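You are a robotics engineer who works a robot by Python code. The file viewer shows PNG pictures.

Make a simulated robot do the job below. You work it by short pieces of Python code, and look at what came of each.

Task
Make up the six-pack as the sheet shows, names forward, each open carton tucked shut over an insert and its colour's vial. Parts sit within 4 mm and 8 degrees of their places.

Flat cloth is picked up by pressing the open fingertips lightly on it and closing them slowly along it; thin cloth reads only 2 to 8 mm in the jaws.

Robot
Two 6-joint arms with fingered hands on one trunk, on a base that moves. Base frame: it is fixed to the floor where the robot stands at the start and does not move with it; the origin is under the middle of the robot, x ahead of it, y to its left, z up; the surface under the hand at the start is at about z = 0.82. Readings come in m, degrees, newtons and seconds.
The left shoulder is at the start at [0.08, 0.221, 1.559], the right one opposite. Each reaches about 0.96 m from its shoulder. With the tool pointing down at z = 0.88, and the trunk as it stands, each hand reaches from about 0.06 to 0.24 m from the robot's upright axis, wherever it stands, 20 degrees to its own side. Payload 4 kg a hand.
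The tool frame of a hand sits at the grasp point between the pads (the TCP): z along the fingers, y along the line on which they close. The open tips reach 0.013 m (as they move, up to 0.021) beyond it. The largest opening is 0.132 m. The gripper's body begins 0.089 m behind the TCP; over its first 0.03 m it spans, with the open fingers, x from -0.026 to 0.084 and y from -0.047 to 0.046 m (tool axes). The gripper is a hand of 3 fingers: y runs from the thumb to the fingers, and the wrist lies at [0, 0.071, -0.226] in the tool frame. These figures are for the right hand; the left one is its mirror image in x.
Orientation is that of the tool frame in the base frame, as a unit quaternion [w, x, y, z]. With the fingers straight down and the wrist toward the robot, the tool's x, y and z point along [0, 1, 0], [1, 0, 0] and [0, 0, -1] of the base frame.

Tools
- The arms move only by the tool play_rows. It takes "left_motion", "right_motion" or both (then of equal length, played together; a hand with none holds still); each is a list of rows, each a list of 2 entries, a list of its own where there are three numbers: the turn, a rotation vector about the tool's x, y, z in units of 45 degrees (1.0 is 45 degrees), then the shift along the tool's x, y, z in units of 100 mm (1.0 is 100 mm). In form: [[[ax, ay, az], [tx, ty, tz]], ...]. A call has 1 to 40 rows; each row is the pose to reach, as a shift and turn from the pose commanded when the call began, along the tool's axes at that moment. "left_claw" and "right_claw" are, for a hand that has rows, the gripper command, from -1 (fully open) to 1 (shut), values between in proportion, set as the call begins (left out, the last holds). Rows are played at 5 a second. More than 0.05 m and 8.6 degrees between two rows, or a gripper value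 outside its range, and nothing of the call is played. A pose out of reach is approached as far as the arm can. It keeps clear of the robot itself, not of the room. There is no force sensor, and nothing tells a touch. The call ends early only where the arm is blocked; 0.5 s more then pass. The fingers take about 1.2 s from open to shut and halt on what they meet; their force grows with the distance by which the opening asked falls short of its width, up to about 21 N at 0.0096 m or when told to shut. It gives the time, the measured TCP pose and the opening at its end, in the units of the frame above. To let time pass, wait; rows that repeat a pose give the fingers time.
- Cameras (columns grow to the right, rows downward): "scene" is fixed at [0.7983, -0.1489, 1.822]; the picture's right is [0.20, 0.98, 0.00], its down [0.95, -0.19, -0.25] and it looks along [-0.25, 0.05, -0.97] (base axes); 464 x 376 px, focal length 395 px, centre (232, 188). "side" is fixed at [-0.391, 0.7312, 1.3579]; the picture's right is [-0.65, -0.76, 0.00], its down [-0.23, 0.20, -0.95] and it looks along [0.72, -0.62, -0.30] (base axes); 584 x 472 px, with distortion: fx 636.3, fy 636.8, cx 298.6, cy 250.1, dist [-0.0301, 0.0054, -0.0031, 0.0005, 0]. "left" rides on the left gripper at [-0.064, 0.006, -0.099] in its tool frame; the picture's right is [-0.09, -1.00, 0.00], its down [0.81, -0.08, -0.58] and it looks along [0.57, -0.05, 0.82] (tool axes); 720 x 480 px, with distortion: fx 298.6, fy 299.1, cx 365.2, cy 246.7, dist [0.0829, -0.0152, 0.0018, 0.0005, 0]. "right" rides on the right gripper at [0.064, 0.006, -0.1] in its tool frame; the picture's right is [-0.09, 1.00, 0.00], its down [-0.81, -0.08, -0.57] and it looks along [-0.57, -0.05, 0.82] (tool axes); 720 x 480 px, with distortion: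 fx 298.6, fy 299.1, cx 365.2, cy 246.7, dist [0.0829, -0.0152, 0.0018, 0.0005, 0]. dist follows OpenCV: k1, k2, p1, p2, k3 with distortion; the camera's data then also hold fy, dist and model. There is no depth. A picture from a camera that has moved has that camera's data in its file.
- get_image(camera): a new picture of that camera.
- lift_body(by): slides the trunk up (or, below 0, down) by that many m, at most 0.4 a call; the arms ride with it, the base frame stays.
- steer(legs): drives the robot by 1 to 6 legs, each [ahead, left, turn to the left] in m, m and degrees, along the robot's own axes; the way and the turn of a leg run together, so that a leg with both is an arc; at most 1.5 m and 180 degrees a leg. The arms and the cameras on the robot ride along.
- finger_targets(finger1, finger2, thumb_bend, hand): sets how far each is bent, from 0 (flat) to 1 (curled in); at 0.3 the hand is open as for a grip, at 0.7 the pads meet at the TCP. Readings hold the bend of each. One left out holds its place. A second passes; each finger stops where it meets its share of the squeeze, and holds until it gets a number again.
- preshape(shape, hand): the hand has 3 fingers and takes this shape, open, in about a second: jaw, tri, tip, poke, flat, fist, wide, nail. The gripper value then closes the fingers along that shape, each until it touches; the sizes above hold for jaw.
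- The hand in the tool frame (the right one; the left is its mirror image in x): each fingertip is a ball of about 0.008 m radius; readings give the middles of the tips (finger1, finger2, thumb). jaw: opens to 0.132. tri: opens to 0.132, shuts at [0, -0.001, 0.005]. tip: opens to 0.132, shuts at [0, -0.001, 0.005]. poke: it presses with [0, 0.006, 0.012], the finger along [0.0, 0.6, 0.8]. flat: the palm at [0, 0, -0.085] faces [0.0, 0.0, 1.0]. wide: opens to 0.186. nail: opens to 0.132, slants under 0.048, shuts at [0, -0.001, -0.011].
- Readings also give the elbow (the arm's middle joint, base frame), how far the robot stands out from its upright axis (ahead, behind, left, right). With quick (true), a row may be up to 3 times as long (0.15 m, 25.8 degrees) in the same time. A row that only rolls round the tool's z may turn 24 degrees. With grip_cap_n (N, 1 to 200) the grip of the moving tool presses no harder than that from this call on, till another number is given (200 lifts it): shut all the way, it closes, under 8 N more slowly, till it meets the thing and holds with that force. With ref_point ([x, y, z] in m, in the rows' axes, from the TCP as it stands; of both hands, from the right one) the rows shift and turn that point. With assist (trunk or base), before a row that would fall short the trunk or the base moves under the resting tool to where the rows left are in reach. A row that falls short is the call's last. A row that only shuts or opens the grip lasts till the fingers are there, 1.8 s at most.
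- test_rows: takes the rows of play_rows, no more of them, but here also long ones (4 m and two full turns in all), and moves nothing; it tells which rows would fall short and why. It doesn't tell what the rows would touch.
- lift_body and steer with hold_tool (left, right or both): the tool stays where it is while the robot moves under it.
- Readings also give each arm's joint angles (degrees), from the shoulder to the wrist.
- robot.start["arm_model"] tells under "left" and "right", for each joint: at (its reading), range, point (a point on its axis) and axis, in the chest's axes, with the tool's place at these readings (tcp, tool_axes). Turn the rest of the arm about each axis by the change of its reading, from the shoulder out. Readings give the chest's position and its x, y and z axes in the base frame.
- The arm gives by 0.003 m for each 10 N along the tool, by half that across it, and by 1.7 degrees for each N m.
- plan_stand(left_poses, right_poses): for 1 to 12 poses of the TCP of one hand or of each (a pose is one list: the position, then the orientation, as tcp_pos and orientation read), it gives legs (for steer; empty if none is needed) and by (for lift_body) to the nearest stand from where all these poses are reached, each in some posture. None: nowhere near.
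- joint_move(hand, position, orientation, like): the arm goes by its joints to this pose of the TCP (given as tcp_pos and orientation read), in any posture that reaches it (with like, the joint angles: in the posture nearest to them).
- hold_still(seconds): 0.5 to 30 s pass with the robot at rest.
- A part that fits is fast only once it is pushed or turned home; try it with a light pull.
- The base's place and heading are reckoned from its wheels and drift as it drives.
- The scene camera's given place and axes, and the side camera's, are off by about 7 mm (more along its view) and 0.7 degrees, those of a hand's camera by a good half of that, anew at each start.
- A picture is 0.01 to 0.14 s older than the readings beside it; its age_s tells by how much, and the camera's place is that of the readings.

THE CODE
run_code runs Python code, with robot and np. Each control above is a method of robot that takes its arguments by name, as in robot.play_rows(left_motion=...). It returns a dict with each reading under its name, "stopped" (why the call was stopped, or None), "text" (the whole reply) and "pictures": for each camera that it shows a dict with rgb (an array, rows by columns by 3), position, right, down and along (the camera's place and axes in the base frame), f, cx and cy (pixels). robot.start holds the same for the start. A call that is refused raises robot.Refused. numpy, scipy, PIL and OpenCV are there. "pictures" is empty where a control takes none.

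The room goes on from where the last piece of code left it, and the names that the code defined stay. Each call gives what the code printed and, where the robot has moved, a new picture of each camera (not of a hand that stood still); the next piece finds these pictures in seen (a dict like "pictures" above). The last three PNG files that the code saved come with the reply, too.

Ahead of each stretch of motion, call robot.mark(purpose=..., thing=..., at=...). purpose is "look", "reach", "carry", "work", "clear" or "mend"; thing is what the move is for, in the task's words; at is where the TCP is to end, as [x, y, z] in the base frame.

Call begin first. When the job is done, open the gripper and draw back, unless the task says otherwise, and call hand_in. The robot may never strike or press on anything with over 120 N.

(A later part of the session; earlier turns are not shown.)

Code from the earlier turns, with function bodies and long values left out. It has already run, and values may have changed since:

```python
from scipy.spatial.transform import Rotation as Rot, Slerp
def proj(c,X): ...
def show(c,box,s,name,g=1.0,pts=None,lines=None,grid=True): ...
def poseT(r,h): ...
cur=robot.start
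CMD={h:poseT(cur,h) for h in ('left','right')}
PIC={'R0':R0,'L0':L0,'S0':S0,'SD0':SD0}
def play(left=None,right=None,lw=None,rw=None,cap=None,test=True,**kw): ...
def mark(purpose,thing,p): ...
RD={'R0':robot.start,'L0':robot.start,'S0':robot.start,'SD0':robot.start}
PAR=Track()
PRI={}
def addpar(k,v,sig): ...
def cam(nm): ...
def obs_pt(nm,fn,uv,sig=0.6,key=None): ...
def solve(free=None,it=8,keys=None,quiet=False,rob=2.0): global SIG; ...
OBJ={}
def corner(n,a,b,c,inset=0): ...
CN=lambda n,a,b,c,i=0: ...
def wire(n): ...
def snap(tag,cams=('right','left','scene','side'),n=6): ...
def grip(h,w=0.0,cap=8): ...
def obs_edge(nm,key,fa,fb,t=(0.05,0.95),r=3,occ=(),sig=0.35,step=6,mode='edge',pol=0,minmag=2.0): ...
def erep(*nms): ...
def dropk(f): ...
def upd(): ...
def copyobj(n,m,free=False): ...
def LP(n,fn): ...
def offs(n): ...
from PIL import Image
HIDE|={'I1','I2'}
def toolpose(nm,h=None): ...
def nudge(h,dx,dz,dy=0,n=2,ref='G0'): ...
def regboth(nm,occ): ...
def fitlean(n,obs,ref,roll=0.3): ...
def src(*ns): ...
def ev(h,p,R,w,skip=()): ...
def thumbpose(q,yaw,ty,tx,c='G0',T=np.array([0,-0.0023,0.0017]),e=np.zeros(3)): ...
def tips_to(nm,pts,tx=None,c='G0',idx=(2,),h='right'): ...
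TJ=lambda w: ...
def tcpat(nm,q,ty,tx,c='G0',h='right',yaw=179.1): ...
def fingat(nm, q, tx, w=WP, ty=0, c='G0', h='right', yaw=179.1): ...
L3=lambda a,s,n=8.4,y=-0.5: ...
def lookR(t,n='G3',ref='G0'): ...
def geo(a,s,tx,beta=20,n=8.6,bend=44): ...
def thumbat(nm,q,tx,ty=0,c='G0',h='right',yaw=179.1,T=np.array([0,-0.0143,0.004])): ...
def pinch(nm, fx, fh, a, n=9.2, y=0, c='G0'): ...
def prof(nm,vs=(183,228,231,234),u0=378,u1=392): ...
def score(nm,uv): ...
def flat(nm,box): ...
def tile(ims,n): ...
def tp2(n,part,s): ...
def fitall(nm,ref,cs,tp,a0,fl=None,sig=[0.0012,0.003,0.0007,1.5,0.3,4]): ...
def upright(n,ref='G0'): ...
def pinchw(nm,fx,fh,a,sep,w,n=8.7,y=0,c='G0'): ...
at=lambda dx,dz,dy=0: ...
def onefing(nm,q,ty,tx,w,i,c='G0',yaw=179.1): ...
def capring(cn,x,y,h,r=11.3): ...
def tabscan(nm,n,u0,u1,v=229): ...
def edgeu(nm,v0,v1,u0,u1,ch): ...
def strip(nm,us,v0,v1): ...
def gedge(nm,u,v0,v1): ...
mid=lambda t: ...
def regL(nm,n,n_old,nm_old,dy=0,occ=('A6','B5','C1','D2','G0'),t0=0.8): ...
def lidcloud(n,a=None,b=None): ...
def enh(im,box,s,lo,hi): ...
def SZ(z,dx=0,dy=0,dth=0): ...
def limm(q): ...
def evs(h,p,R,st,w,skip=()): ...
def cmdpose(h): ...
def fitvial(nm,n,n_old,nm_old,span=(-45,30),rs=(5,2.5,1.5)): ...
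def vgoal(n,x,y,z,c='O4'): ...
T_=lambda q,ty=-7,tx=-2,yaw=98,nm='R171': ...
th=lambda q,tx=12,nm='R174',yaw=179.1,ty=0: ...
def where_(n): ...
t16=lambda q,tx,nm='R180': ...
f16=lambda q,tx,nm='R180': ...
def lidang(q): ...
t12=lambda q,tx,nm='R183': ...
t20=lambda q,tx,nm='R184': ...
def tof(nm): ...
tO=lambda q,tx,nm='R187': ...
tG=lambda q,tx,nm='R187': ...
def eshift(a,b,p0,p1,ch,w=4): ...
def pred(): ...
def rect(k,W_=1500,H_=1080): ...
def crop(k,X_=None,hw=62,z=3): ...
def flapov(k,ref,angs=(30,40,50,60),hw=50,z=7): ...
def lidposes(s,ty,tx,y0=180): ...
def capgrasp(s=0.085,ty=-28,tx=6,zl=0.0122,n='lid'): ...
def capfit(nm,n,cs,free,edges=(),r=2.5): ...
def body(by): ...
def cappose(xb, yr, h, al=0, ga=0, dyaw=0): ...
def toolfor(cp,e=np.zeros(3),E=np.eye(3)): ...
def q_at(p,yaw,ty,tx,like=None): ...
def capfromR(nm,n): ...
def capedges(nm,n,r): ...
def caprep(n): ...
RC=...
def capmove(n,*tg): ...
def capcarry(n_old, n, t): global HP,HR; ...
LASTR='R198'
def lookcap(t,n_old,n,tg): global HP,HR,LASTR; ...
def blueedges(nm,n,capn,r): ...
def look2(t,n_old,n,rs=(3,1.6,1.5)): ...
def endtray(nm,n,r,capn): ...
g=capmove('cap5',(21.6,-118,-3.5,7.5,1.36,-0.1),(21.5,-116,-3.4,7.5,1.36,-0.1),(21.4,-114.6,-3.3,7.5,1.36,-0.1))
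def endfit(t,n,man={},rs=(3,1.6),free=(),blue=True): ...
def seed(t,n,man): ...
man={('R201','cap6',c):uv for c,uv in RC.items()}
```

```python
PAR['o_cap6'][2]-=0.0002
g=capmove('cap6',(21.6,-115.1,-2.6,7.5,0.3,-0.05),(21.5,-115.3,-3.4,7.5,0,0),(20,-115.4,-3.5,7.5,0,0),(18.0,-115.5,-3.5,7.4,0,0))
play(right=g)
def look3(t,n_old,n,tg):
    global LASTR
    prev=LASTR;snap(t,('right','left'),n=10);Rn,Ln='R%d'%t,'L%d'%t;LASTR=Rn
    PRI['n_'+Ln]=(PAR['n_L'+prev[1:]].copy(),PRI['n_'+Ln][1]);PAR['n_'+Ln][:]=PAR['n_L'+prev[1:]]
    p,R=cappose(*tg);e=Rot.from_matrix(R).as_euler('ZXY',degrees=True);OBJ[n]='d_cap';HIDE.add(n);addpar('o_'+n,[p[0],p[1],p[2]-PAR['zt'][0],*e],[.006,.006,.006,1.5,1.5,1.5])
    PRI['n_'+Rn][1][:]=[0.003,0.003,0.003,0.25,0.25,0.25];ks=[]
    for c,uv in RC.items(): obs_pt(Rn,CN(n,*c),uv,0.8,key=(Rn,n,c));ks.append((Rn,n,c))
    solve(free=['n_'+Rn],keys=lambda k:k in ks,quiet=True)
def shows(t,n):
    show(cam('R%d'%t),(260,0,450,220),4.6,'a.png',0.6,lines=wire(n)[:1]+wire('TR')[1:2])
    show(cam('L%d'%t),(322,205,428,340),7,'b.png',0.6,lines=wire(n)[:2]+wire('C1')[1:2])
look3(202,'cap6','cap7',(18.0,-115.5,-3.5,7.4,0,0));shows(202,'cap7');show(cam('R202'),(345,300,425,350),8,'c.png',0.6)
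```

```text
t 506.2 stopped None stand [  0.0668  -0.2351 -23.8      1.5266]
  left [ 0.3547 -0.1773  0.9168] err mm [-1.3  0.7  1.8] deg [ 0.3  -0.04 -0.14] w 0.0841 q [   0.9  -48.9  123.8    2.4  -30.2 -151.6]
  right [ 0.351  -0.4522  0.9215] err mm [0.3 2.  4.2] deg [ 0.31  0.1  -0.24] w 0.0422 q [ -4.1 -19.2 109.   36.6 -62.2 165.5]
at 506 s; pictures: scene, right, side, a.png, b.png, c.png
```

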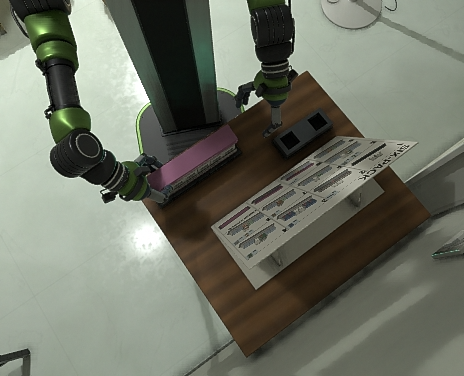

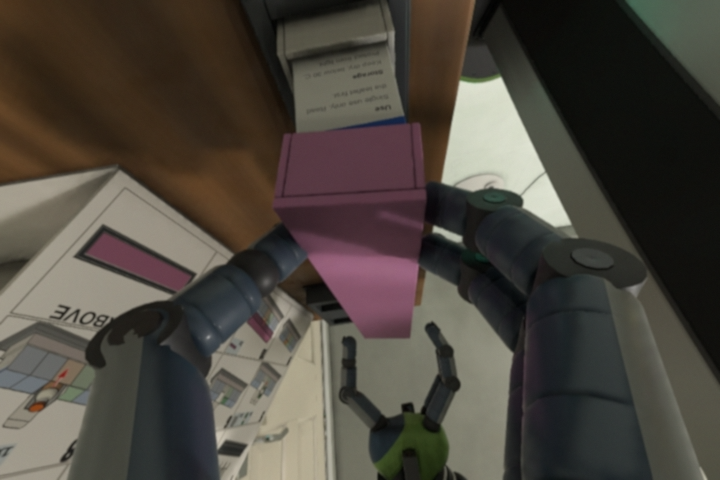

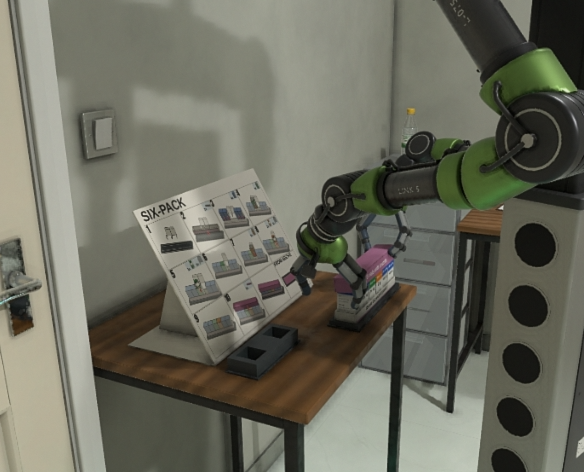

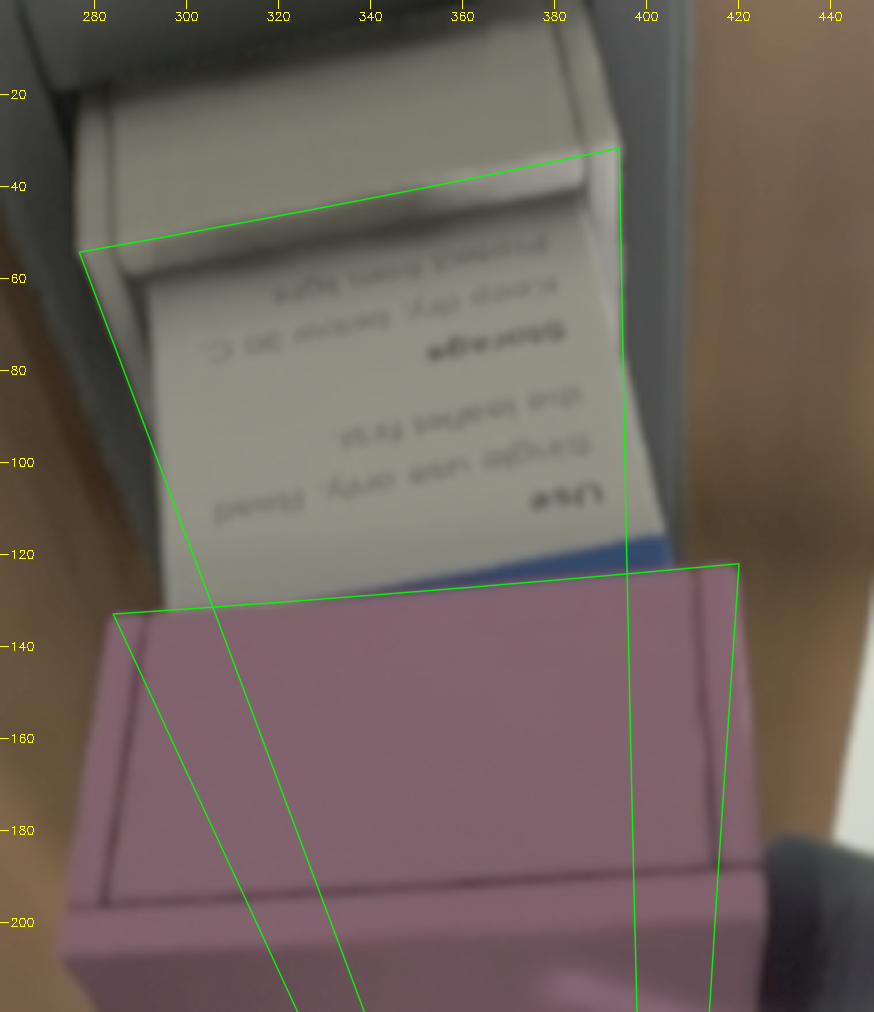

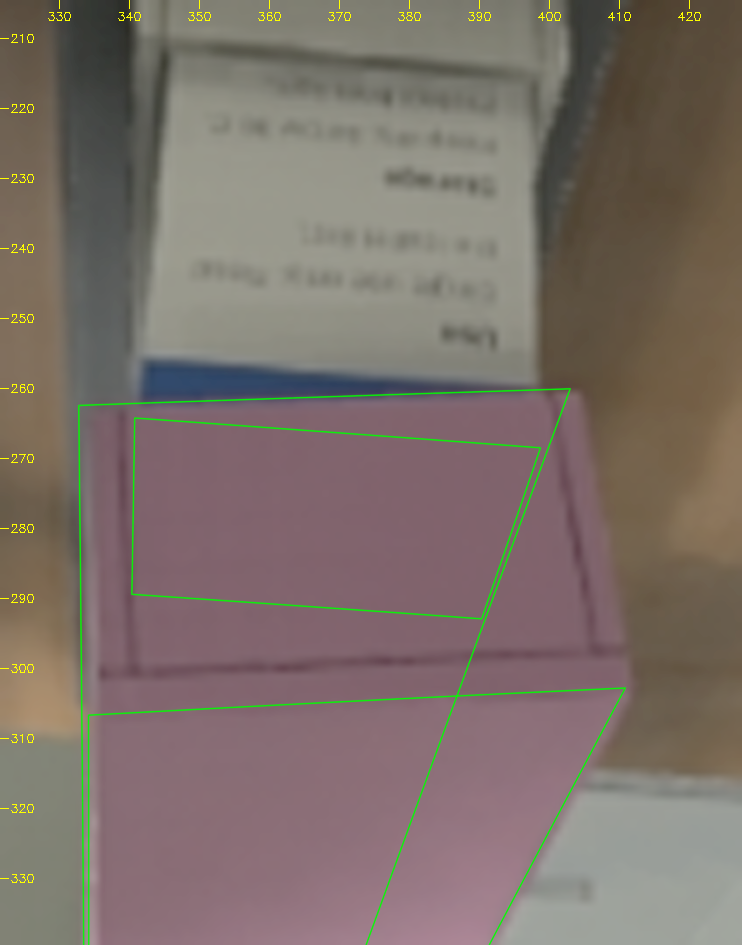

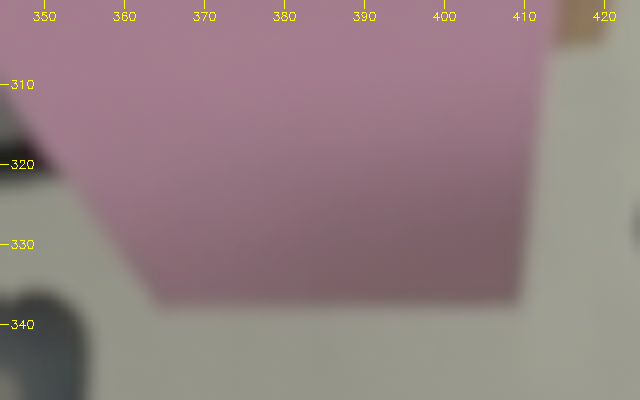

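```python
cp7=endfit(202,'cap7',rs=(2.2,1.4,1.3));shows(202,'cap7')
show(cam('SD202') if 'SD202' in PIC else seen['side'],(325,225,415,335),9,'c.png',0.7)
```

```text
cost 50 blocks 24 bad []
[('R202', [-2.1, 4.27, 0.17, -0.21, -0.18, 0.23]), ('L202', [-1.85, 2.17, 3.28, -0.28, -0.19, 0.29])]
  right end: back gap -0.46 front gap 1.55 end gap -1.80 -2.22  h back -2.64 front 2.25
  left end: back gap -0.14 front gap 1.23 end gap 2.08 2.55  h back -3.00 front 1.88
  cappose [  17.97 -115.06   -2.64    7.07   -0.14   -0.17]
at 506 s; pictures: a.png, b.png, c.png
```

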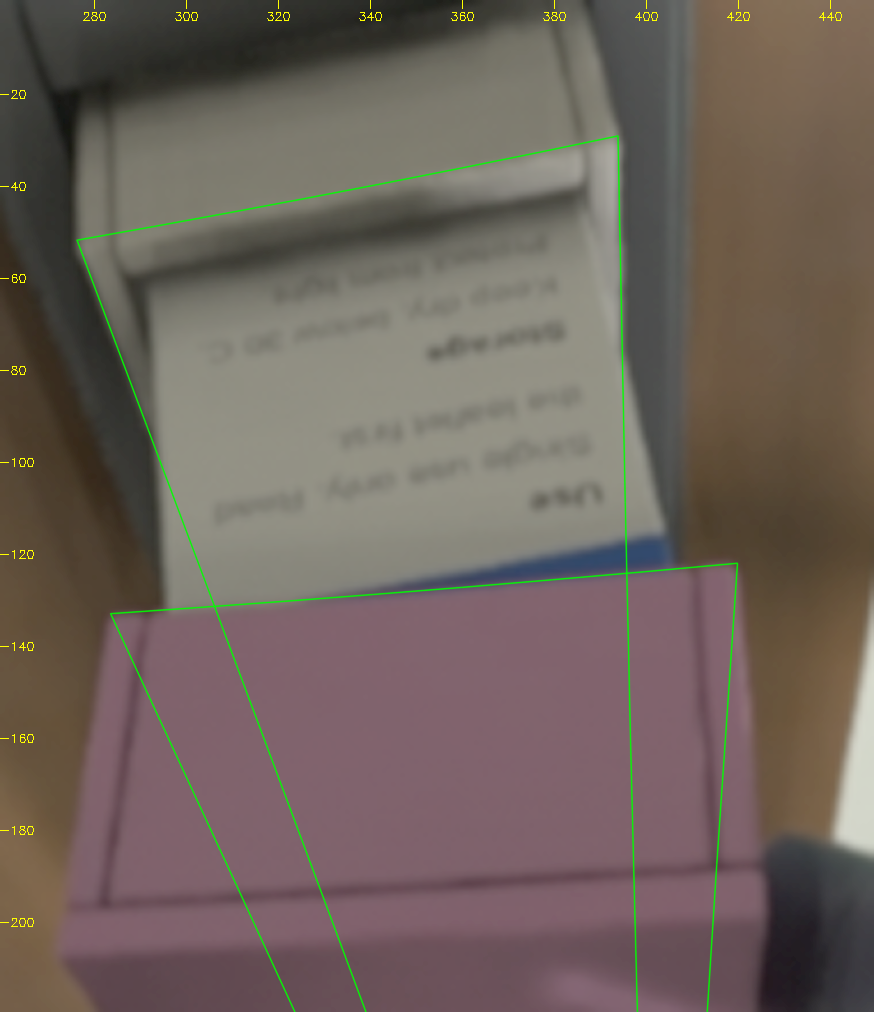

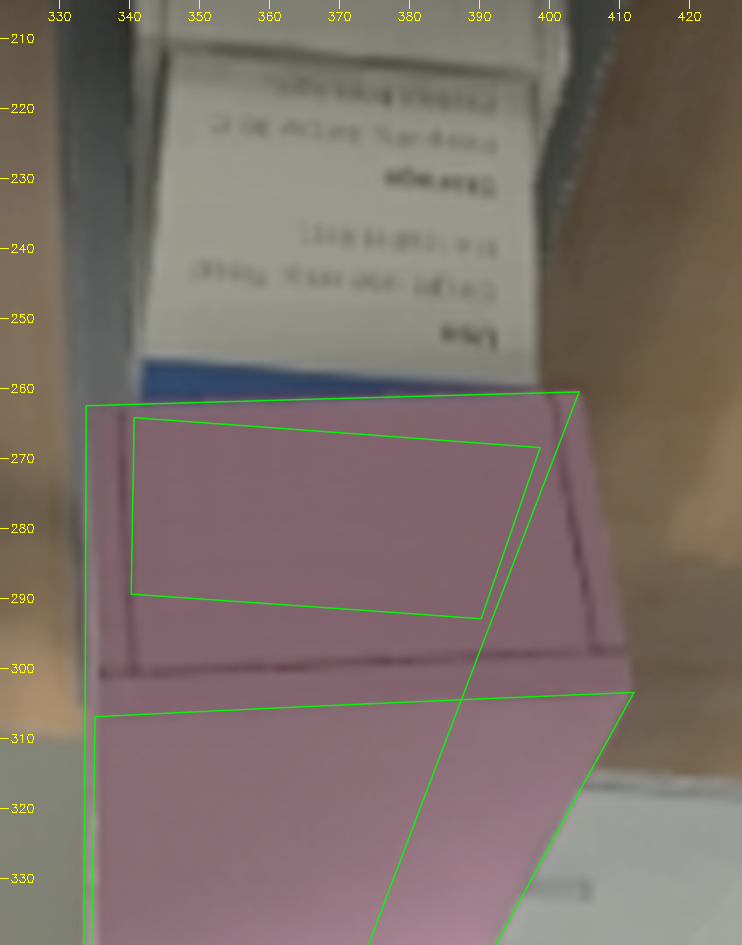

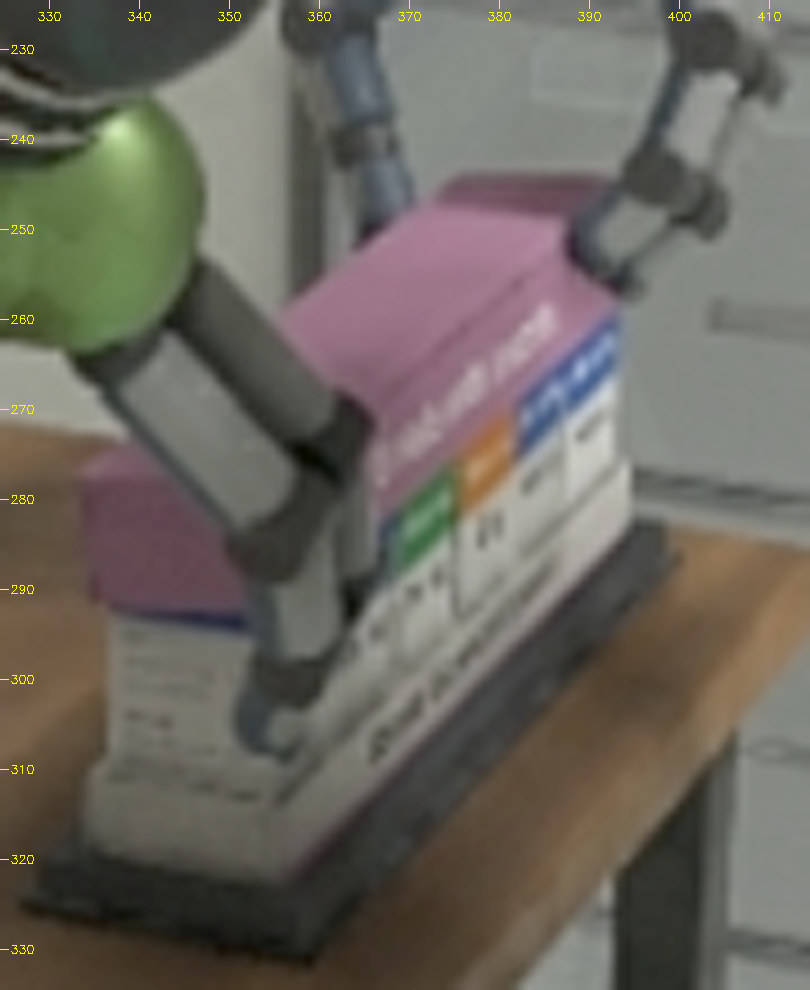

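```python
tg=((17.8,-115.1,-3.6,6.4,-0.05,-0.1),(17.8,-115.2,-5,5.2,0,-0.05),(18,-115.4,-7,3.8,0,0),(18.4,-115.8,-9.5,2.5,0,0),(18.9,-116.2,-12,1.5,0,0))
g=capmove('cap7',*tg)
play(right=g)
RC.update({(1,1,1):(363.7,338),(-1,1,1):(409.5,337.7),(1,-1,0):(283,133.5),(-1,-1,0):(419.7,122.3),(1,-1,1):(272,207),(-1,-1,1):(426,199)})
look3(203,'cap7','cap8',tg[-1]);shows(203,'cap8');show(cam('R203'),(345,300,425,350),8,'c.png',0.6);print(cur['right_fingertips'])
```

```text
t 507.7 stopped None stand [  0.0668  -0.2351 -23.8      1.5266]
  left [ 0.3546 -0.1773  0.9169] err mm [-1.4  0.7  1.9] deg [ 0.3  -0.04 -0.14] w 0.0841 q [   0.9  -48.9  123.8    2.4  -30.2 -151.6]
  right [ 0.3489 -0.4523  0.9077] err mm [-0.4  3.   1.6] deg [-0.09 -0.   -0.12] w 0.0421 q [ -2.4 -21.7 107.8  42.6 -56.4 156.8]
[[0.0119, 0.029, 0.0053], [-0.012, 0.0298, 0.0052], [-0.0007, -0.0284, 0.003]]
at 508 s; pictures: scene, right, side, a.png, b.png, c.png
```

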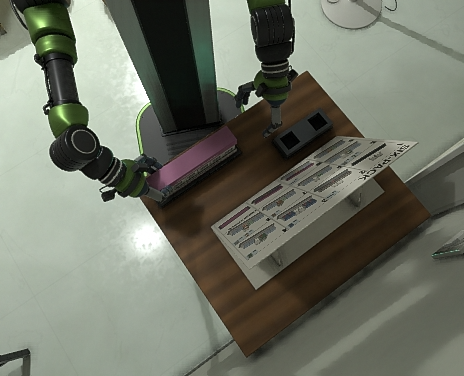

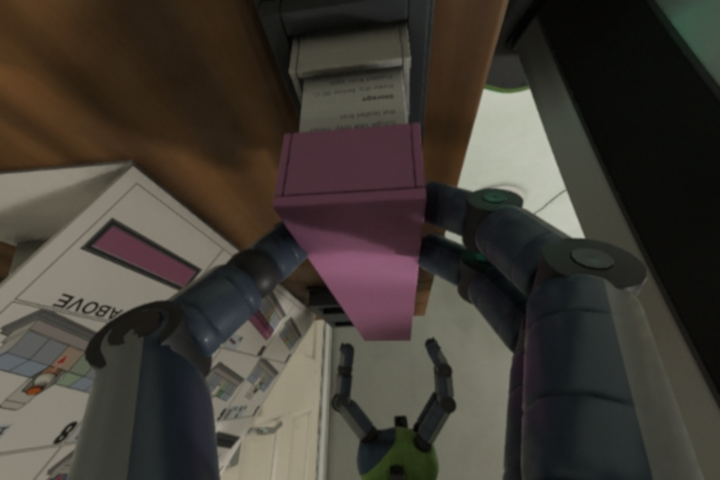

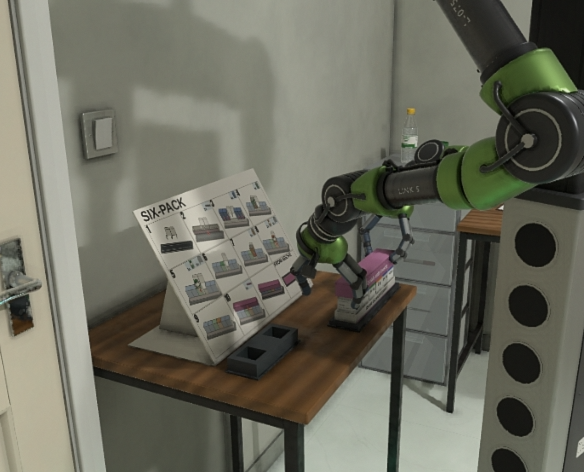

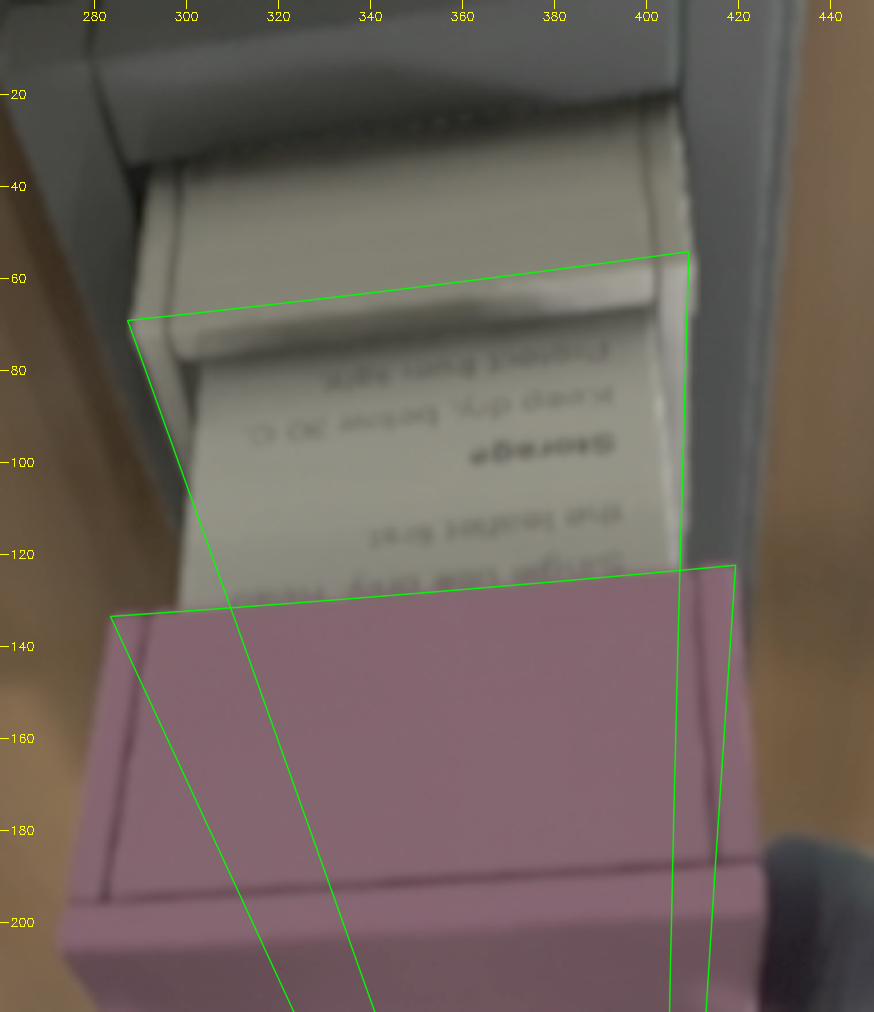

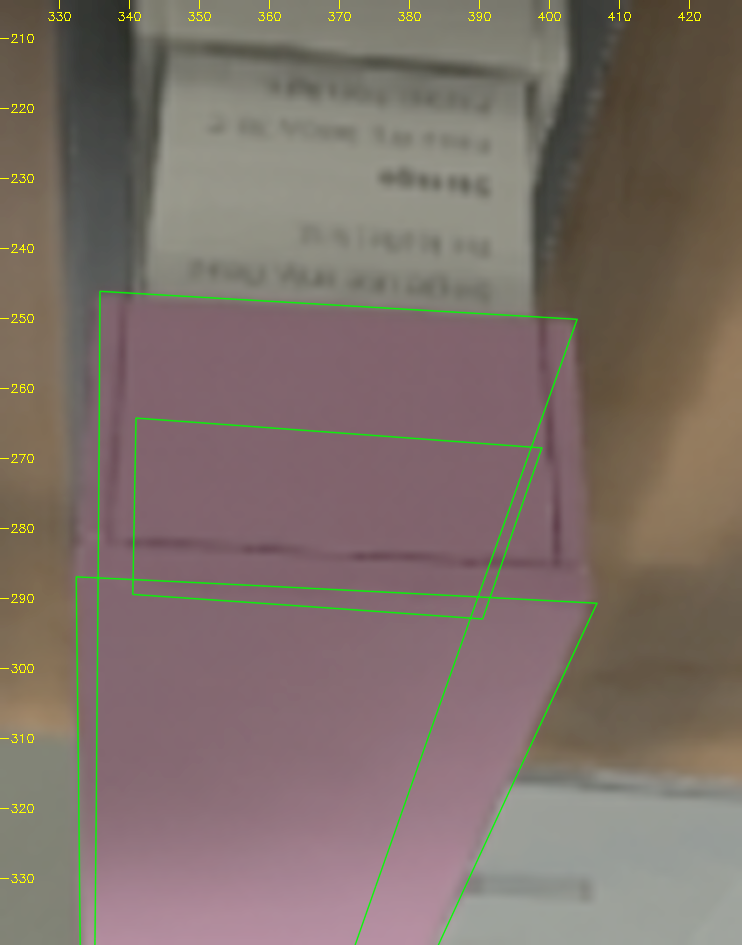

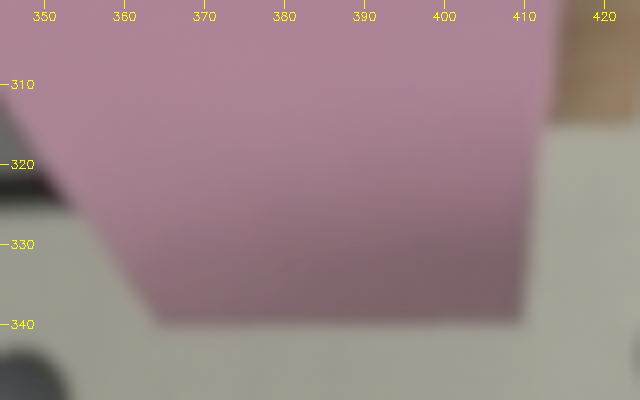

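```python
addpar('dummy',[0],1)
copyobj('TL','T');HIDE.add('TL');PRI['o_TL'][1][:]=[0.002,0.002,0.002,0.3,0.3,0.5]
def endtrayL(nm,n,r):
    for a in (-1,1): obs_edge(nm,(n,'v',a),CN(n,a,1,0),CN(n,a,1,1),t=(0.35,0.95),r=r,step=4)
    obs_edge(nm,(n,'gap'),LP(n,lambda h:[-0.018,h[1]-0.0034,h[2]]),LP(n,lambda h:[0.018,h[1]-0.0034,h[2]]),r=r,step=5,mode='valley')
for r_ in (3,2):
    endtrayL('L199','TL',r_);solve(free=['o_TL'],keys=lambda k:k[0]=='L199' and k[1][0]=='TL',quiet=r_>2)
def endfit2(t,n,rs=(2.5,1.5,1.3)):
    Rn,Ln='R%d'%t,'L%d'%t;dropk(lambda k:k[0] in (Rn,Ln))
    PRI['n_'+Rn][1][:]=[0.003,0.003,0.003,0.2,0.2,0.2];PRI['n_'+Ln][1][:]=[0.0004,0.0004,0.0004,0.1,0.1,0.1]
    fr=['n_'+Rn,'n_'+Ln,'o_'+n];ks=lambda k:k[0] in (Rn,Ln)
    for r in rs:
        for nm in (Rn,Ln): capedges(nm,n,r)
        endtray(Rn,'TR',r+0.5,n);endtrayL(Ln,'TL',r)
        solve(free=fr,keys=ks,quiet=r!=rs[-1])
    print([(nm,(PAR['n_'+nm]*[1e3,1e3,1e3,1,1,1]).round(2).tolist()) for nm in (Rn,Ln)]);return caprep(n)
cp8=endfit2(203,'cap8');shows(203,'cap8')
```

```text
cost 0 blocks 3 bad []
cost 35 blocks 24 bad []
[('R203', [-2.57, 3.16, 1.04, -0.15, -0.2, 0.23]), ('L203', [-1.76, 2.11, 2.6, -0.26, -0.18, 0.28])]
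  right end: back gap 0.68 front gap 0.71 end gap -0.90 -1.12  h back -12.77 front -11.83
  left end: back gap -0.16 front gap 1.55 end gap 1.19 1.46  h back -11.72 front -10.78
  cappose [  19.13 -115.96  -12.77    1.3     0.21    0.11]
at 508 s; pictures: a.png, b.png
```

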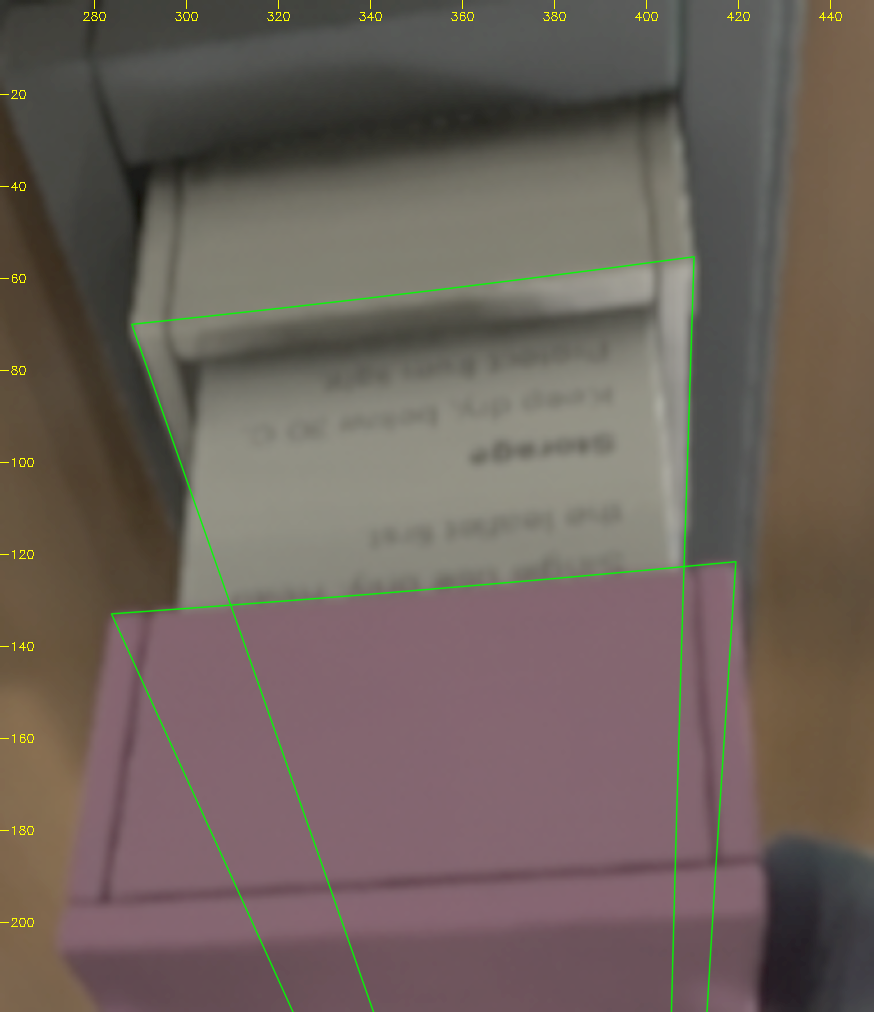

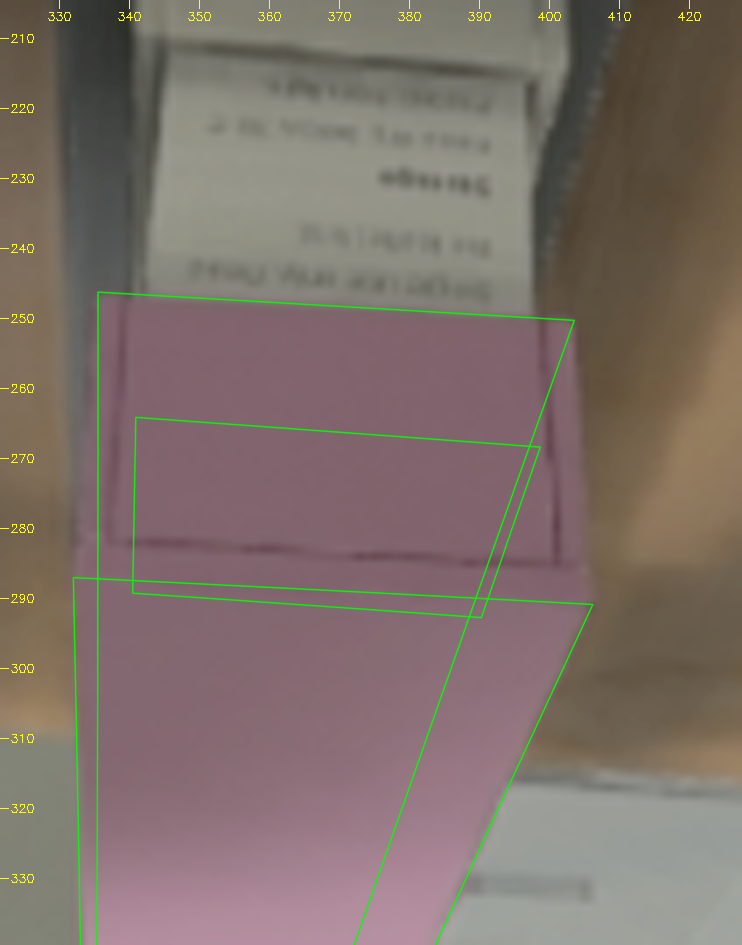

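```python
tg=((19.3,-116.2,-15,0.9,0.1,0.05),(19.4,-116.4,-17.5,0.5,0.05,0),(19.5,-116.6,-20,0.2,0,0),(19.6,-116.7,-22.7,0,0,0),(19.6,-116.7,-25.2,0,0,0))
g=capmove('cap8',*tg)
play(right=g)
RC.update({(1,1,1):(364,340),(-1,1,1):(409.7,340),(1,-1,0):(283.5,133),(-1,-1,0):(419.5,121.7),(1,-1,1):(272,206),(-1,-1,1):(426,198)})
look3(204,'cap8','cap9',tg[-1]);cp9=endfit2(204,'cap9');print(cur['right_fingertips'])
show(cam('R204'),(260,0,450,220),4.6,'a.png',0.6,lines=wire('cap9')[:1]+wire('TR')[1:2])
show(cam('L204'),(322,180,428,320),7,'b.png',0.6,lines=wire('cap9')[:2]+wire('C1')[1:2]);show(cam('R204'),(345,300,425,360),8,'c.png',0.6)
```

```text
t 508.9 stopped None stand [  0.0668  -0.2351 -23.8      1.5266]
  left [ 0.3546 -0.1772  0.9169] err mm [-1.4  0.8  1.9] deg [ 0.3  -0.04 -0.14] w 0.0841 q [   0.9  -48.9  123.8    2.4  -30.2 -151.6]
  right [ 0.3503 -0.4536  0.8957] err mm [1.1 2.3 2.6] deg [ 0.02  0.31 -0.12] w 0.0421 q [ -2.  -21.8 105.6  44.6 -54.3 153.6]
cost 33 blocks 24 bad []
[('R204', [-2.68, 1.93, -0.3, -0.29, -0.06, 0.2]), ('L204', [-1.8, 2.07, 2.41, -0.24, -0.18, 0.31])]
  right end: back gap 1.17 front gap 0.23 end gap -0.21 -0.45  h back -24.63 front -24.50
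  left end: back gap 0.46 front gap 0.94 end gap 0.49 0.78  h back -23.10 front -22.97
  cappose [  19.64 -116.66  -24.63    0.12    0.33    0.08]
[[0.0119, 0.029, 0.0053], [-0.012, 0.0298, 0.0052], [-0.0007, -0.0284, 0.003]]
at 509 s; pictures: scene, right, side, a.png, b.png, c.png
```

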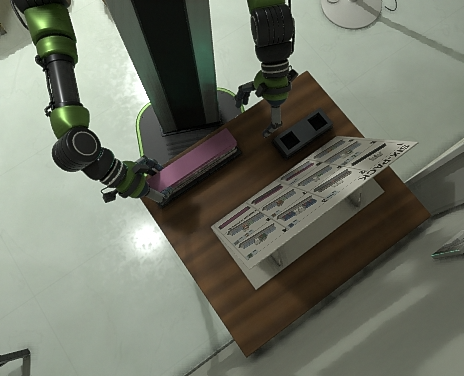

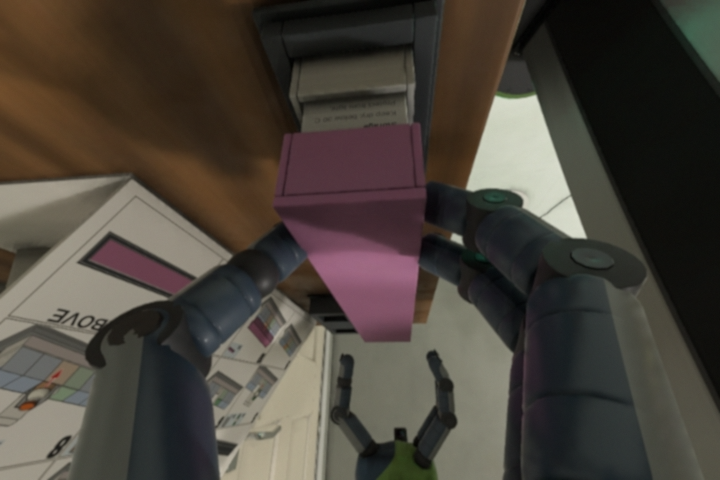

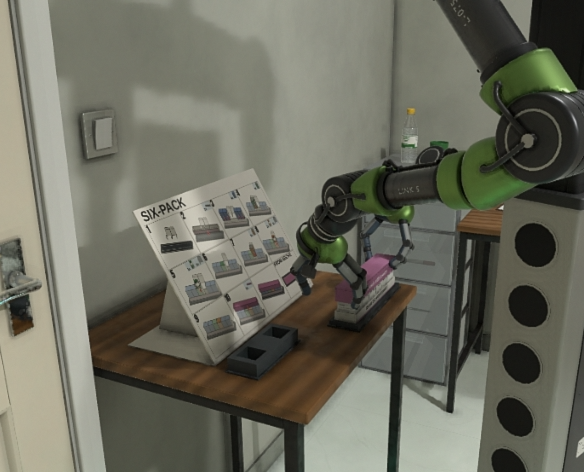

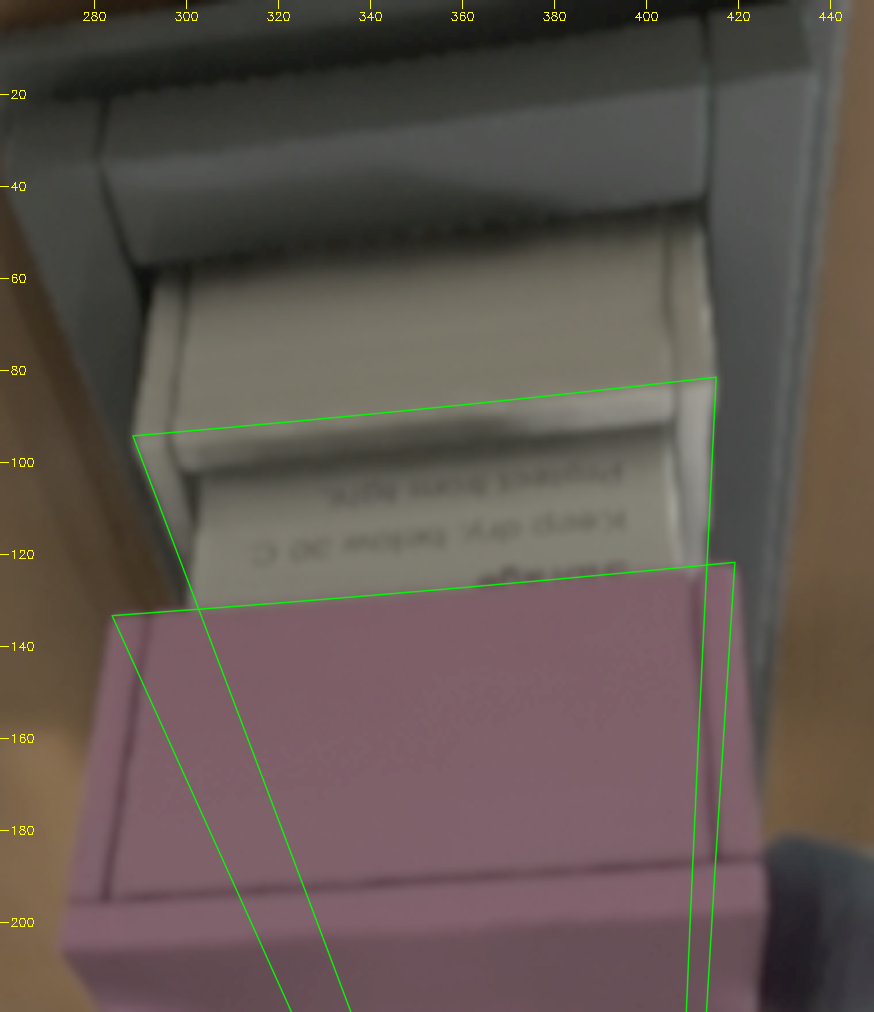

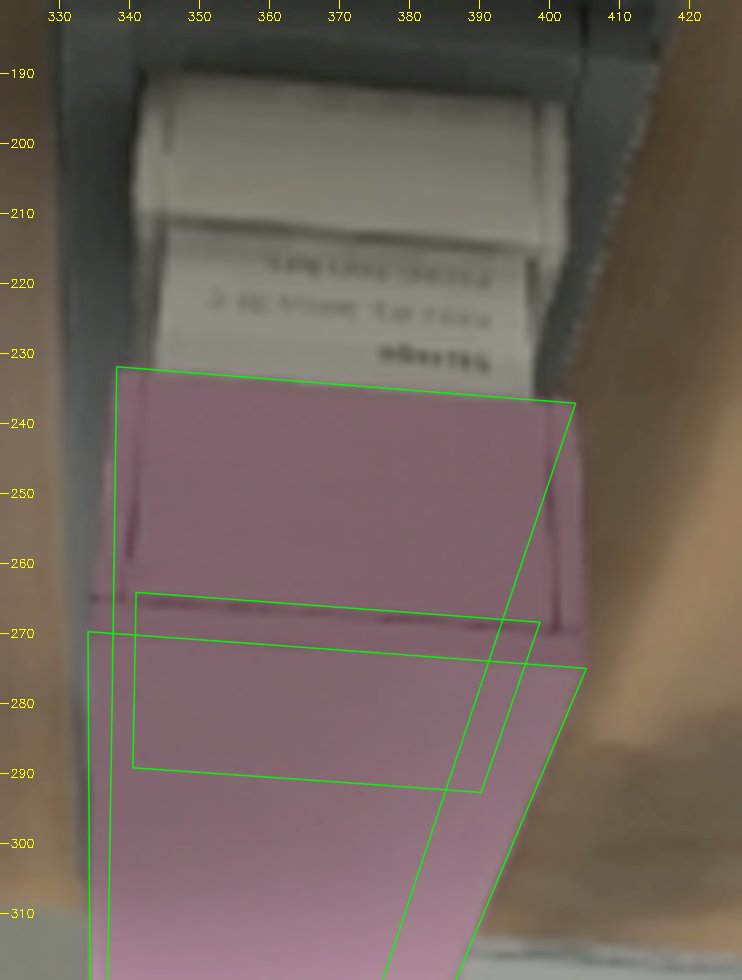

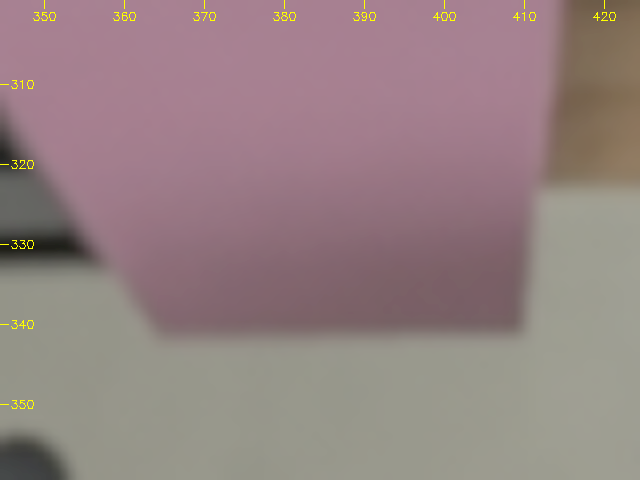

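```python
tg=((19.6,-116.7,-25.6,0.05,0.1,0),(19.6,-116.7,-26.4,0,-0.1,0))
g=capmove('cap9',*tg)
play(right=g)
look3(205,'cap9','cap10',(19.6,-116.7,-25.7,0,0,0));cp10=endfit2(205,'cap10')
mark('clear','pink lid',CMD['right'][0])
grip('right',0.066,12)
look3(206,'cap10','cap11',(19.6,-116.7,-25.7,0,0,0))
Image.fromarray(tile([show(cam(k),(260,60,450,360),3,None,0.6) for k in ('R205','R206')],2)).save('a.png')
Image.fromarray(tile([show(cam(k),(322,180,428,320),6.5,None,0.6) for k in ('L205','L206')],2)).save('b.png')
```

```text
t 509.9 stopped None stand [  0.0668  -0.2351 -23.8      1.5266]
  left [ 0.3544 -0.1773  0.9169] err mm [-1.6  0.7  1.9] deg [ 0.3  -0.04 -0.14] w 0.0841 q [   0.9  -48.9  123.8    2.4  -30.2 -151.6]
  right [ 0.3496 -0.4539  0.8962] err mm [0.5 1.8 5.1] deg [ 0.19 -0.11 -0.04] w 0.0421 q [ -2.3 -22.  105.6  44.7 -53.5 153.3]
cost 29 blocks 24 bad []
[('R205', [-1.69, 1.8, 1.2, -0.12, -0.11, 0.18]), ('L205', [-1.73, 2.03, 2.25, -0.22, -0.17, 0.32])]
  right end: back gap 1.44 front gap -0.04 end gap -0.40 -0.63  h back -24.70 front -24.70
  left end: back gap 0.69 front gap 0.71 end gap 0.68 0.97  h back -24.64 front -24.65
  cappose [  19.91 -116.47  -24.7    -0.08   -0.04    0.09]
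t 511.0 stopped None stand [  0.0668  -0.2351 -23.8      1.5266]
  left [ 0.3545 -0.1772  0.9169] err mm [-1.5  0.8  1.9] deg [ 0.3  -0.04 -0.14] w 0.0841 q [   0.9  -48.9  123.8    2.4  -30.2 -151.6]
  right [ 0.3491 -0.4537  0.8947] err mm [0.1 2.1 3.6] deg [ 0.19 -0.11 -0.04] w 0.0647 q [ -2.3 -22.  105.4  44.8 -53.4 153.1]
at 511 s; pictures: scene, right, side, a.png, b.png
```

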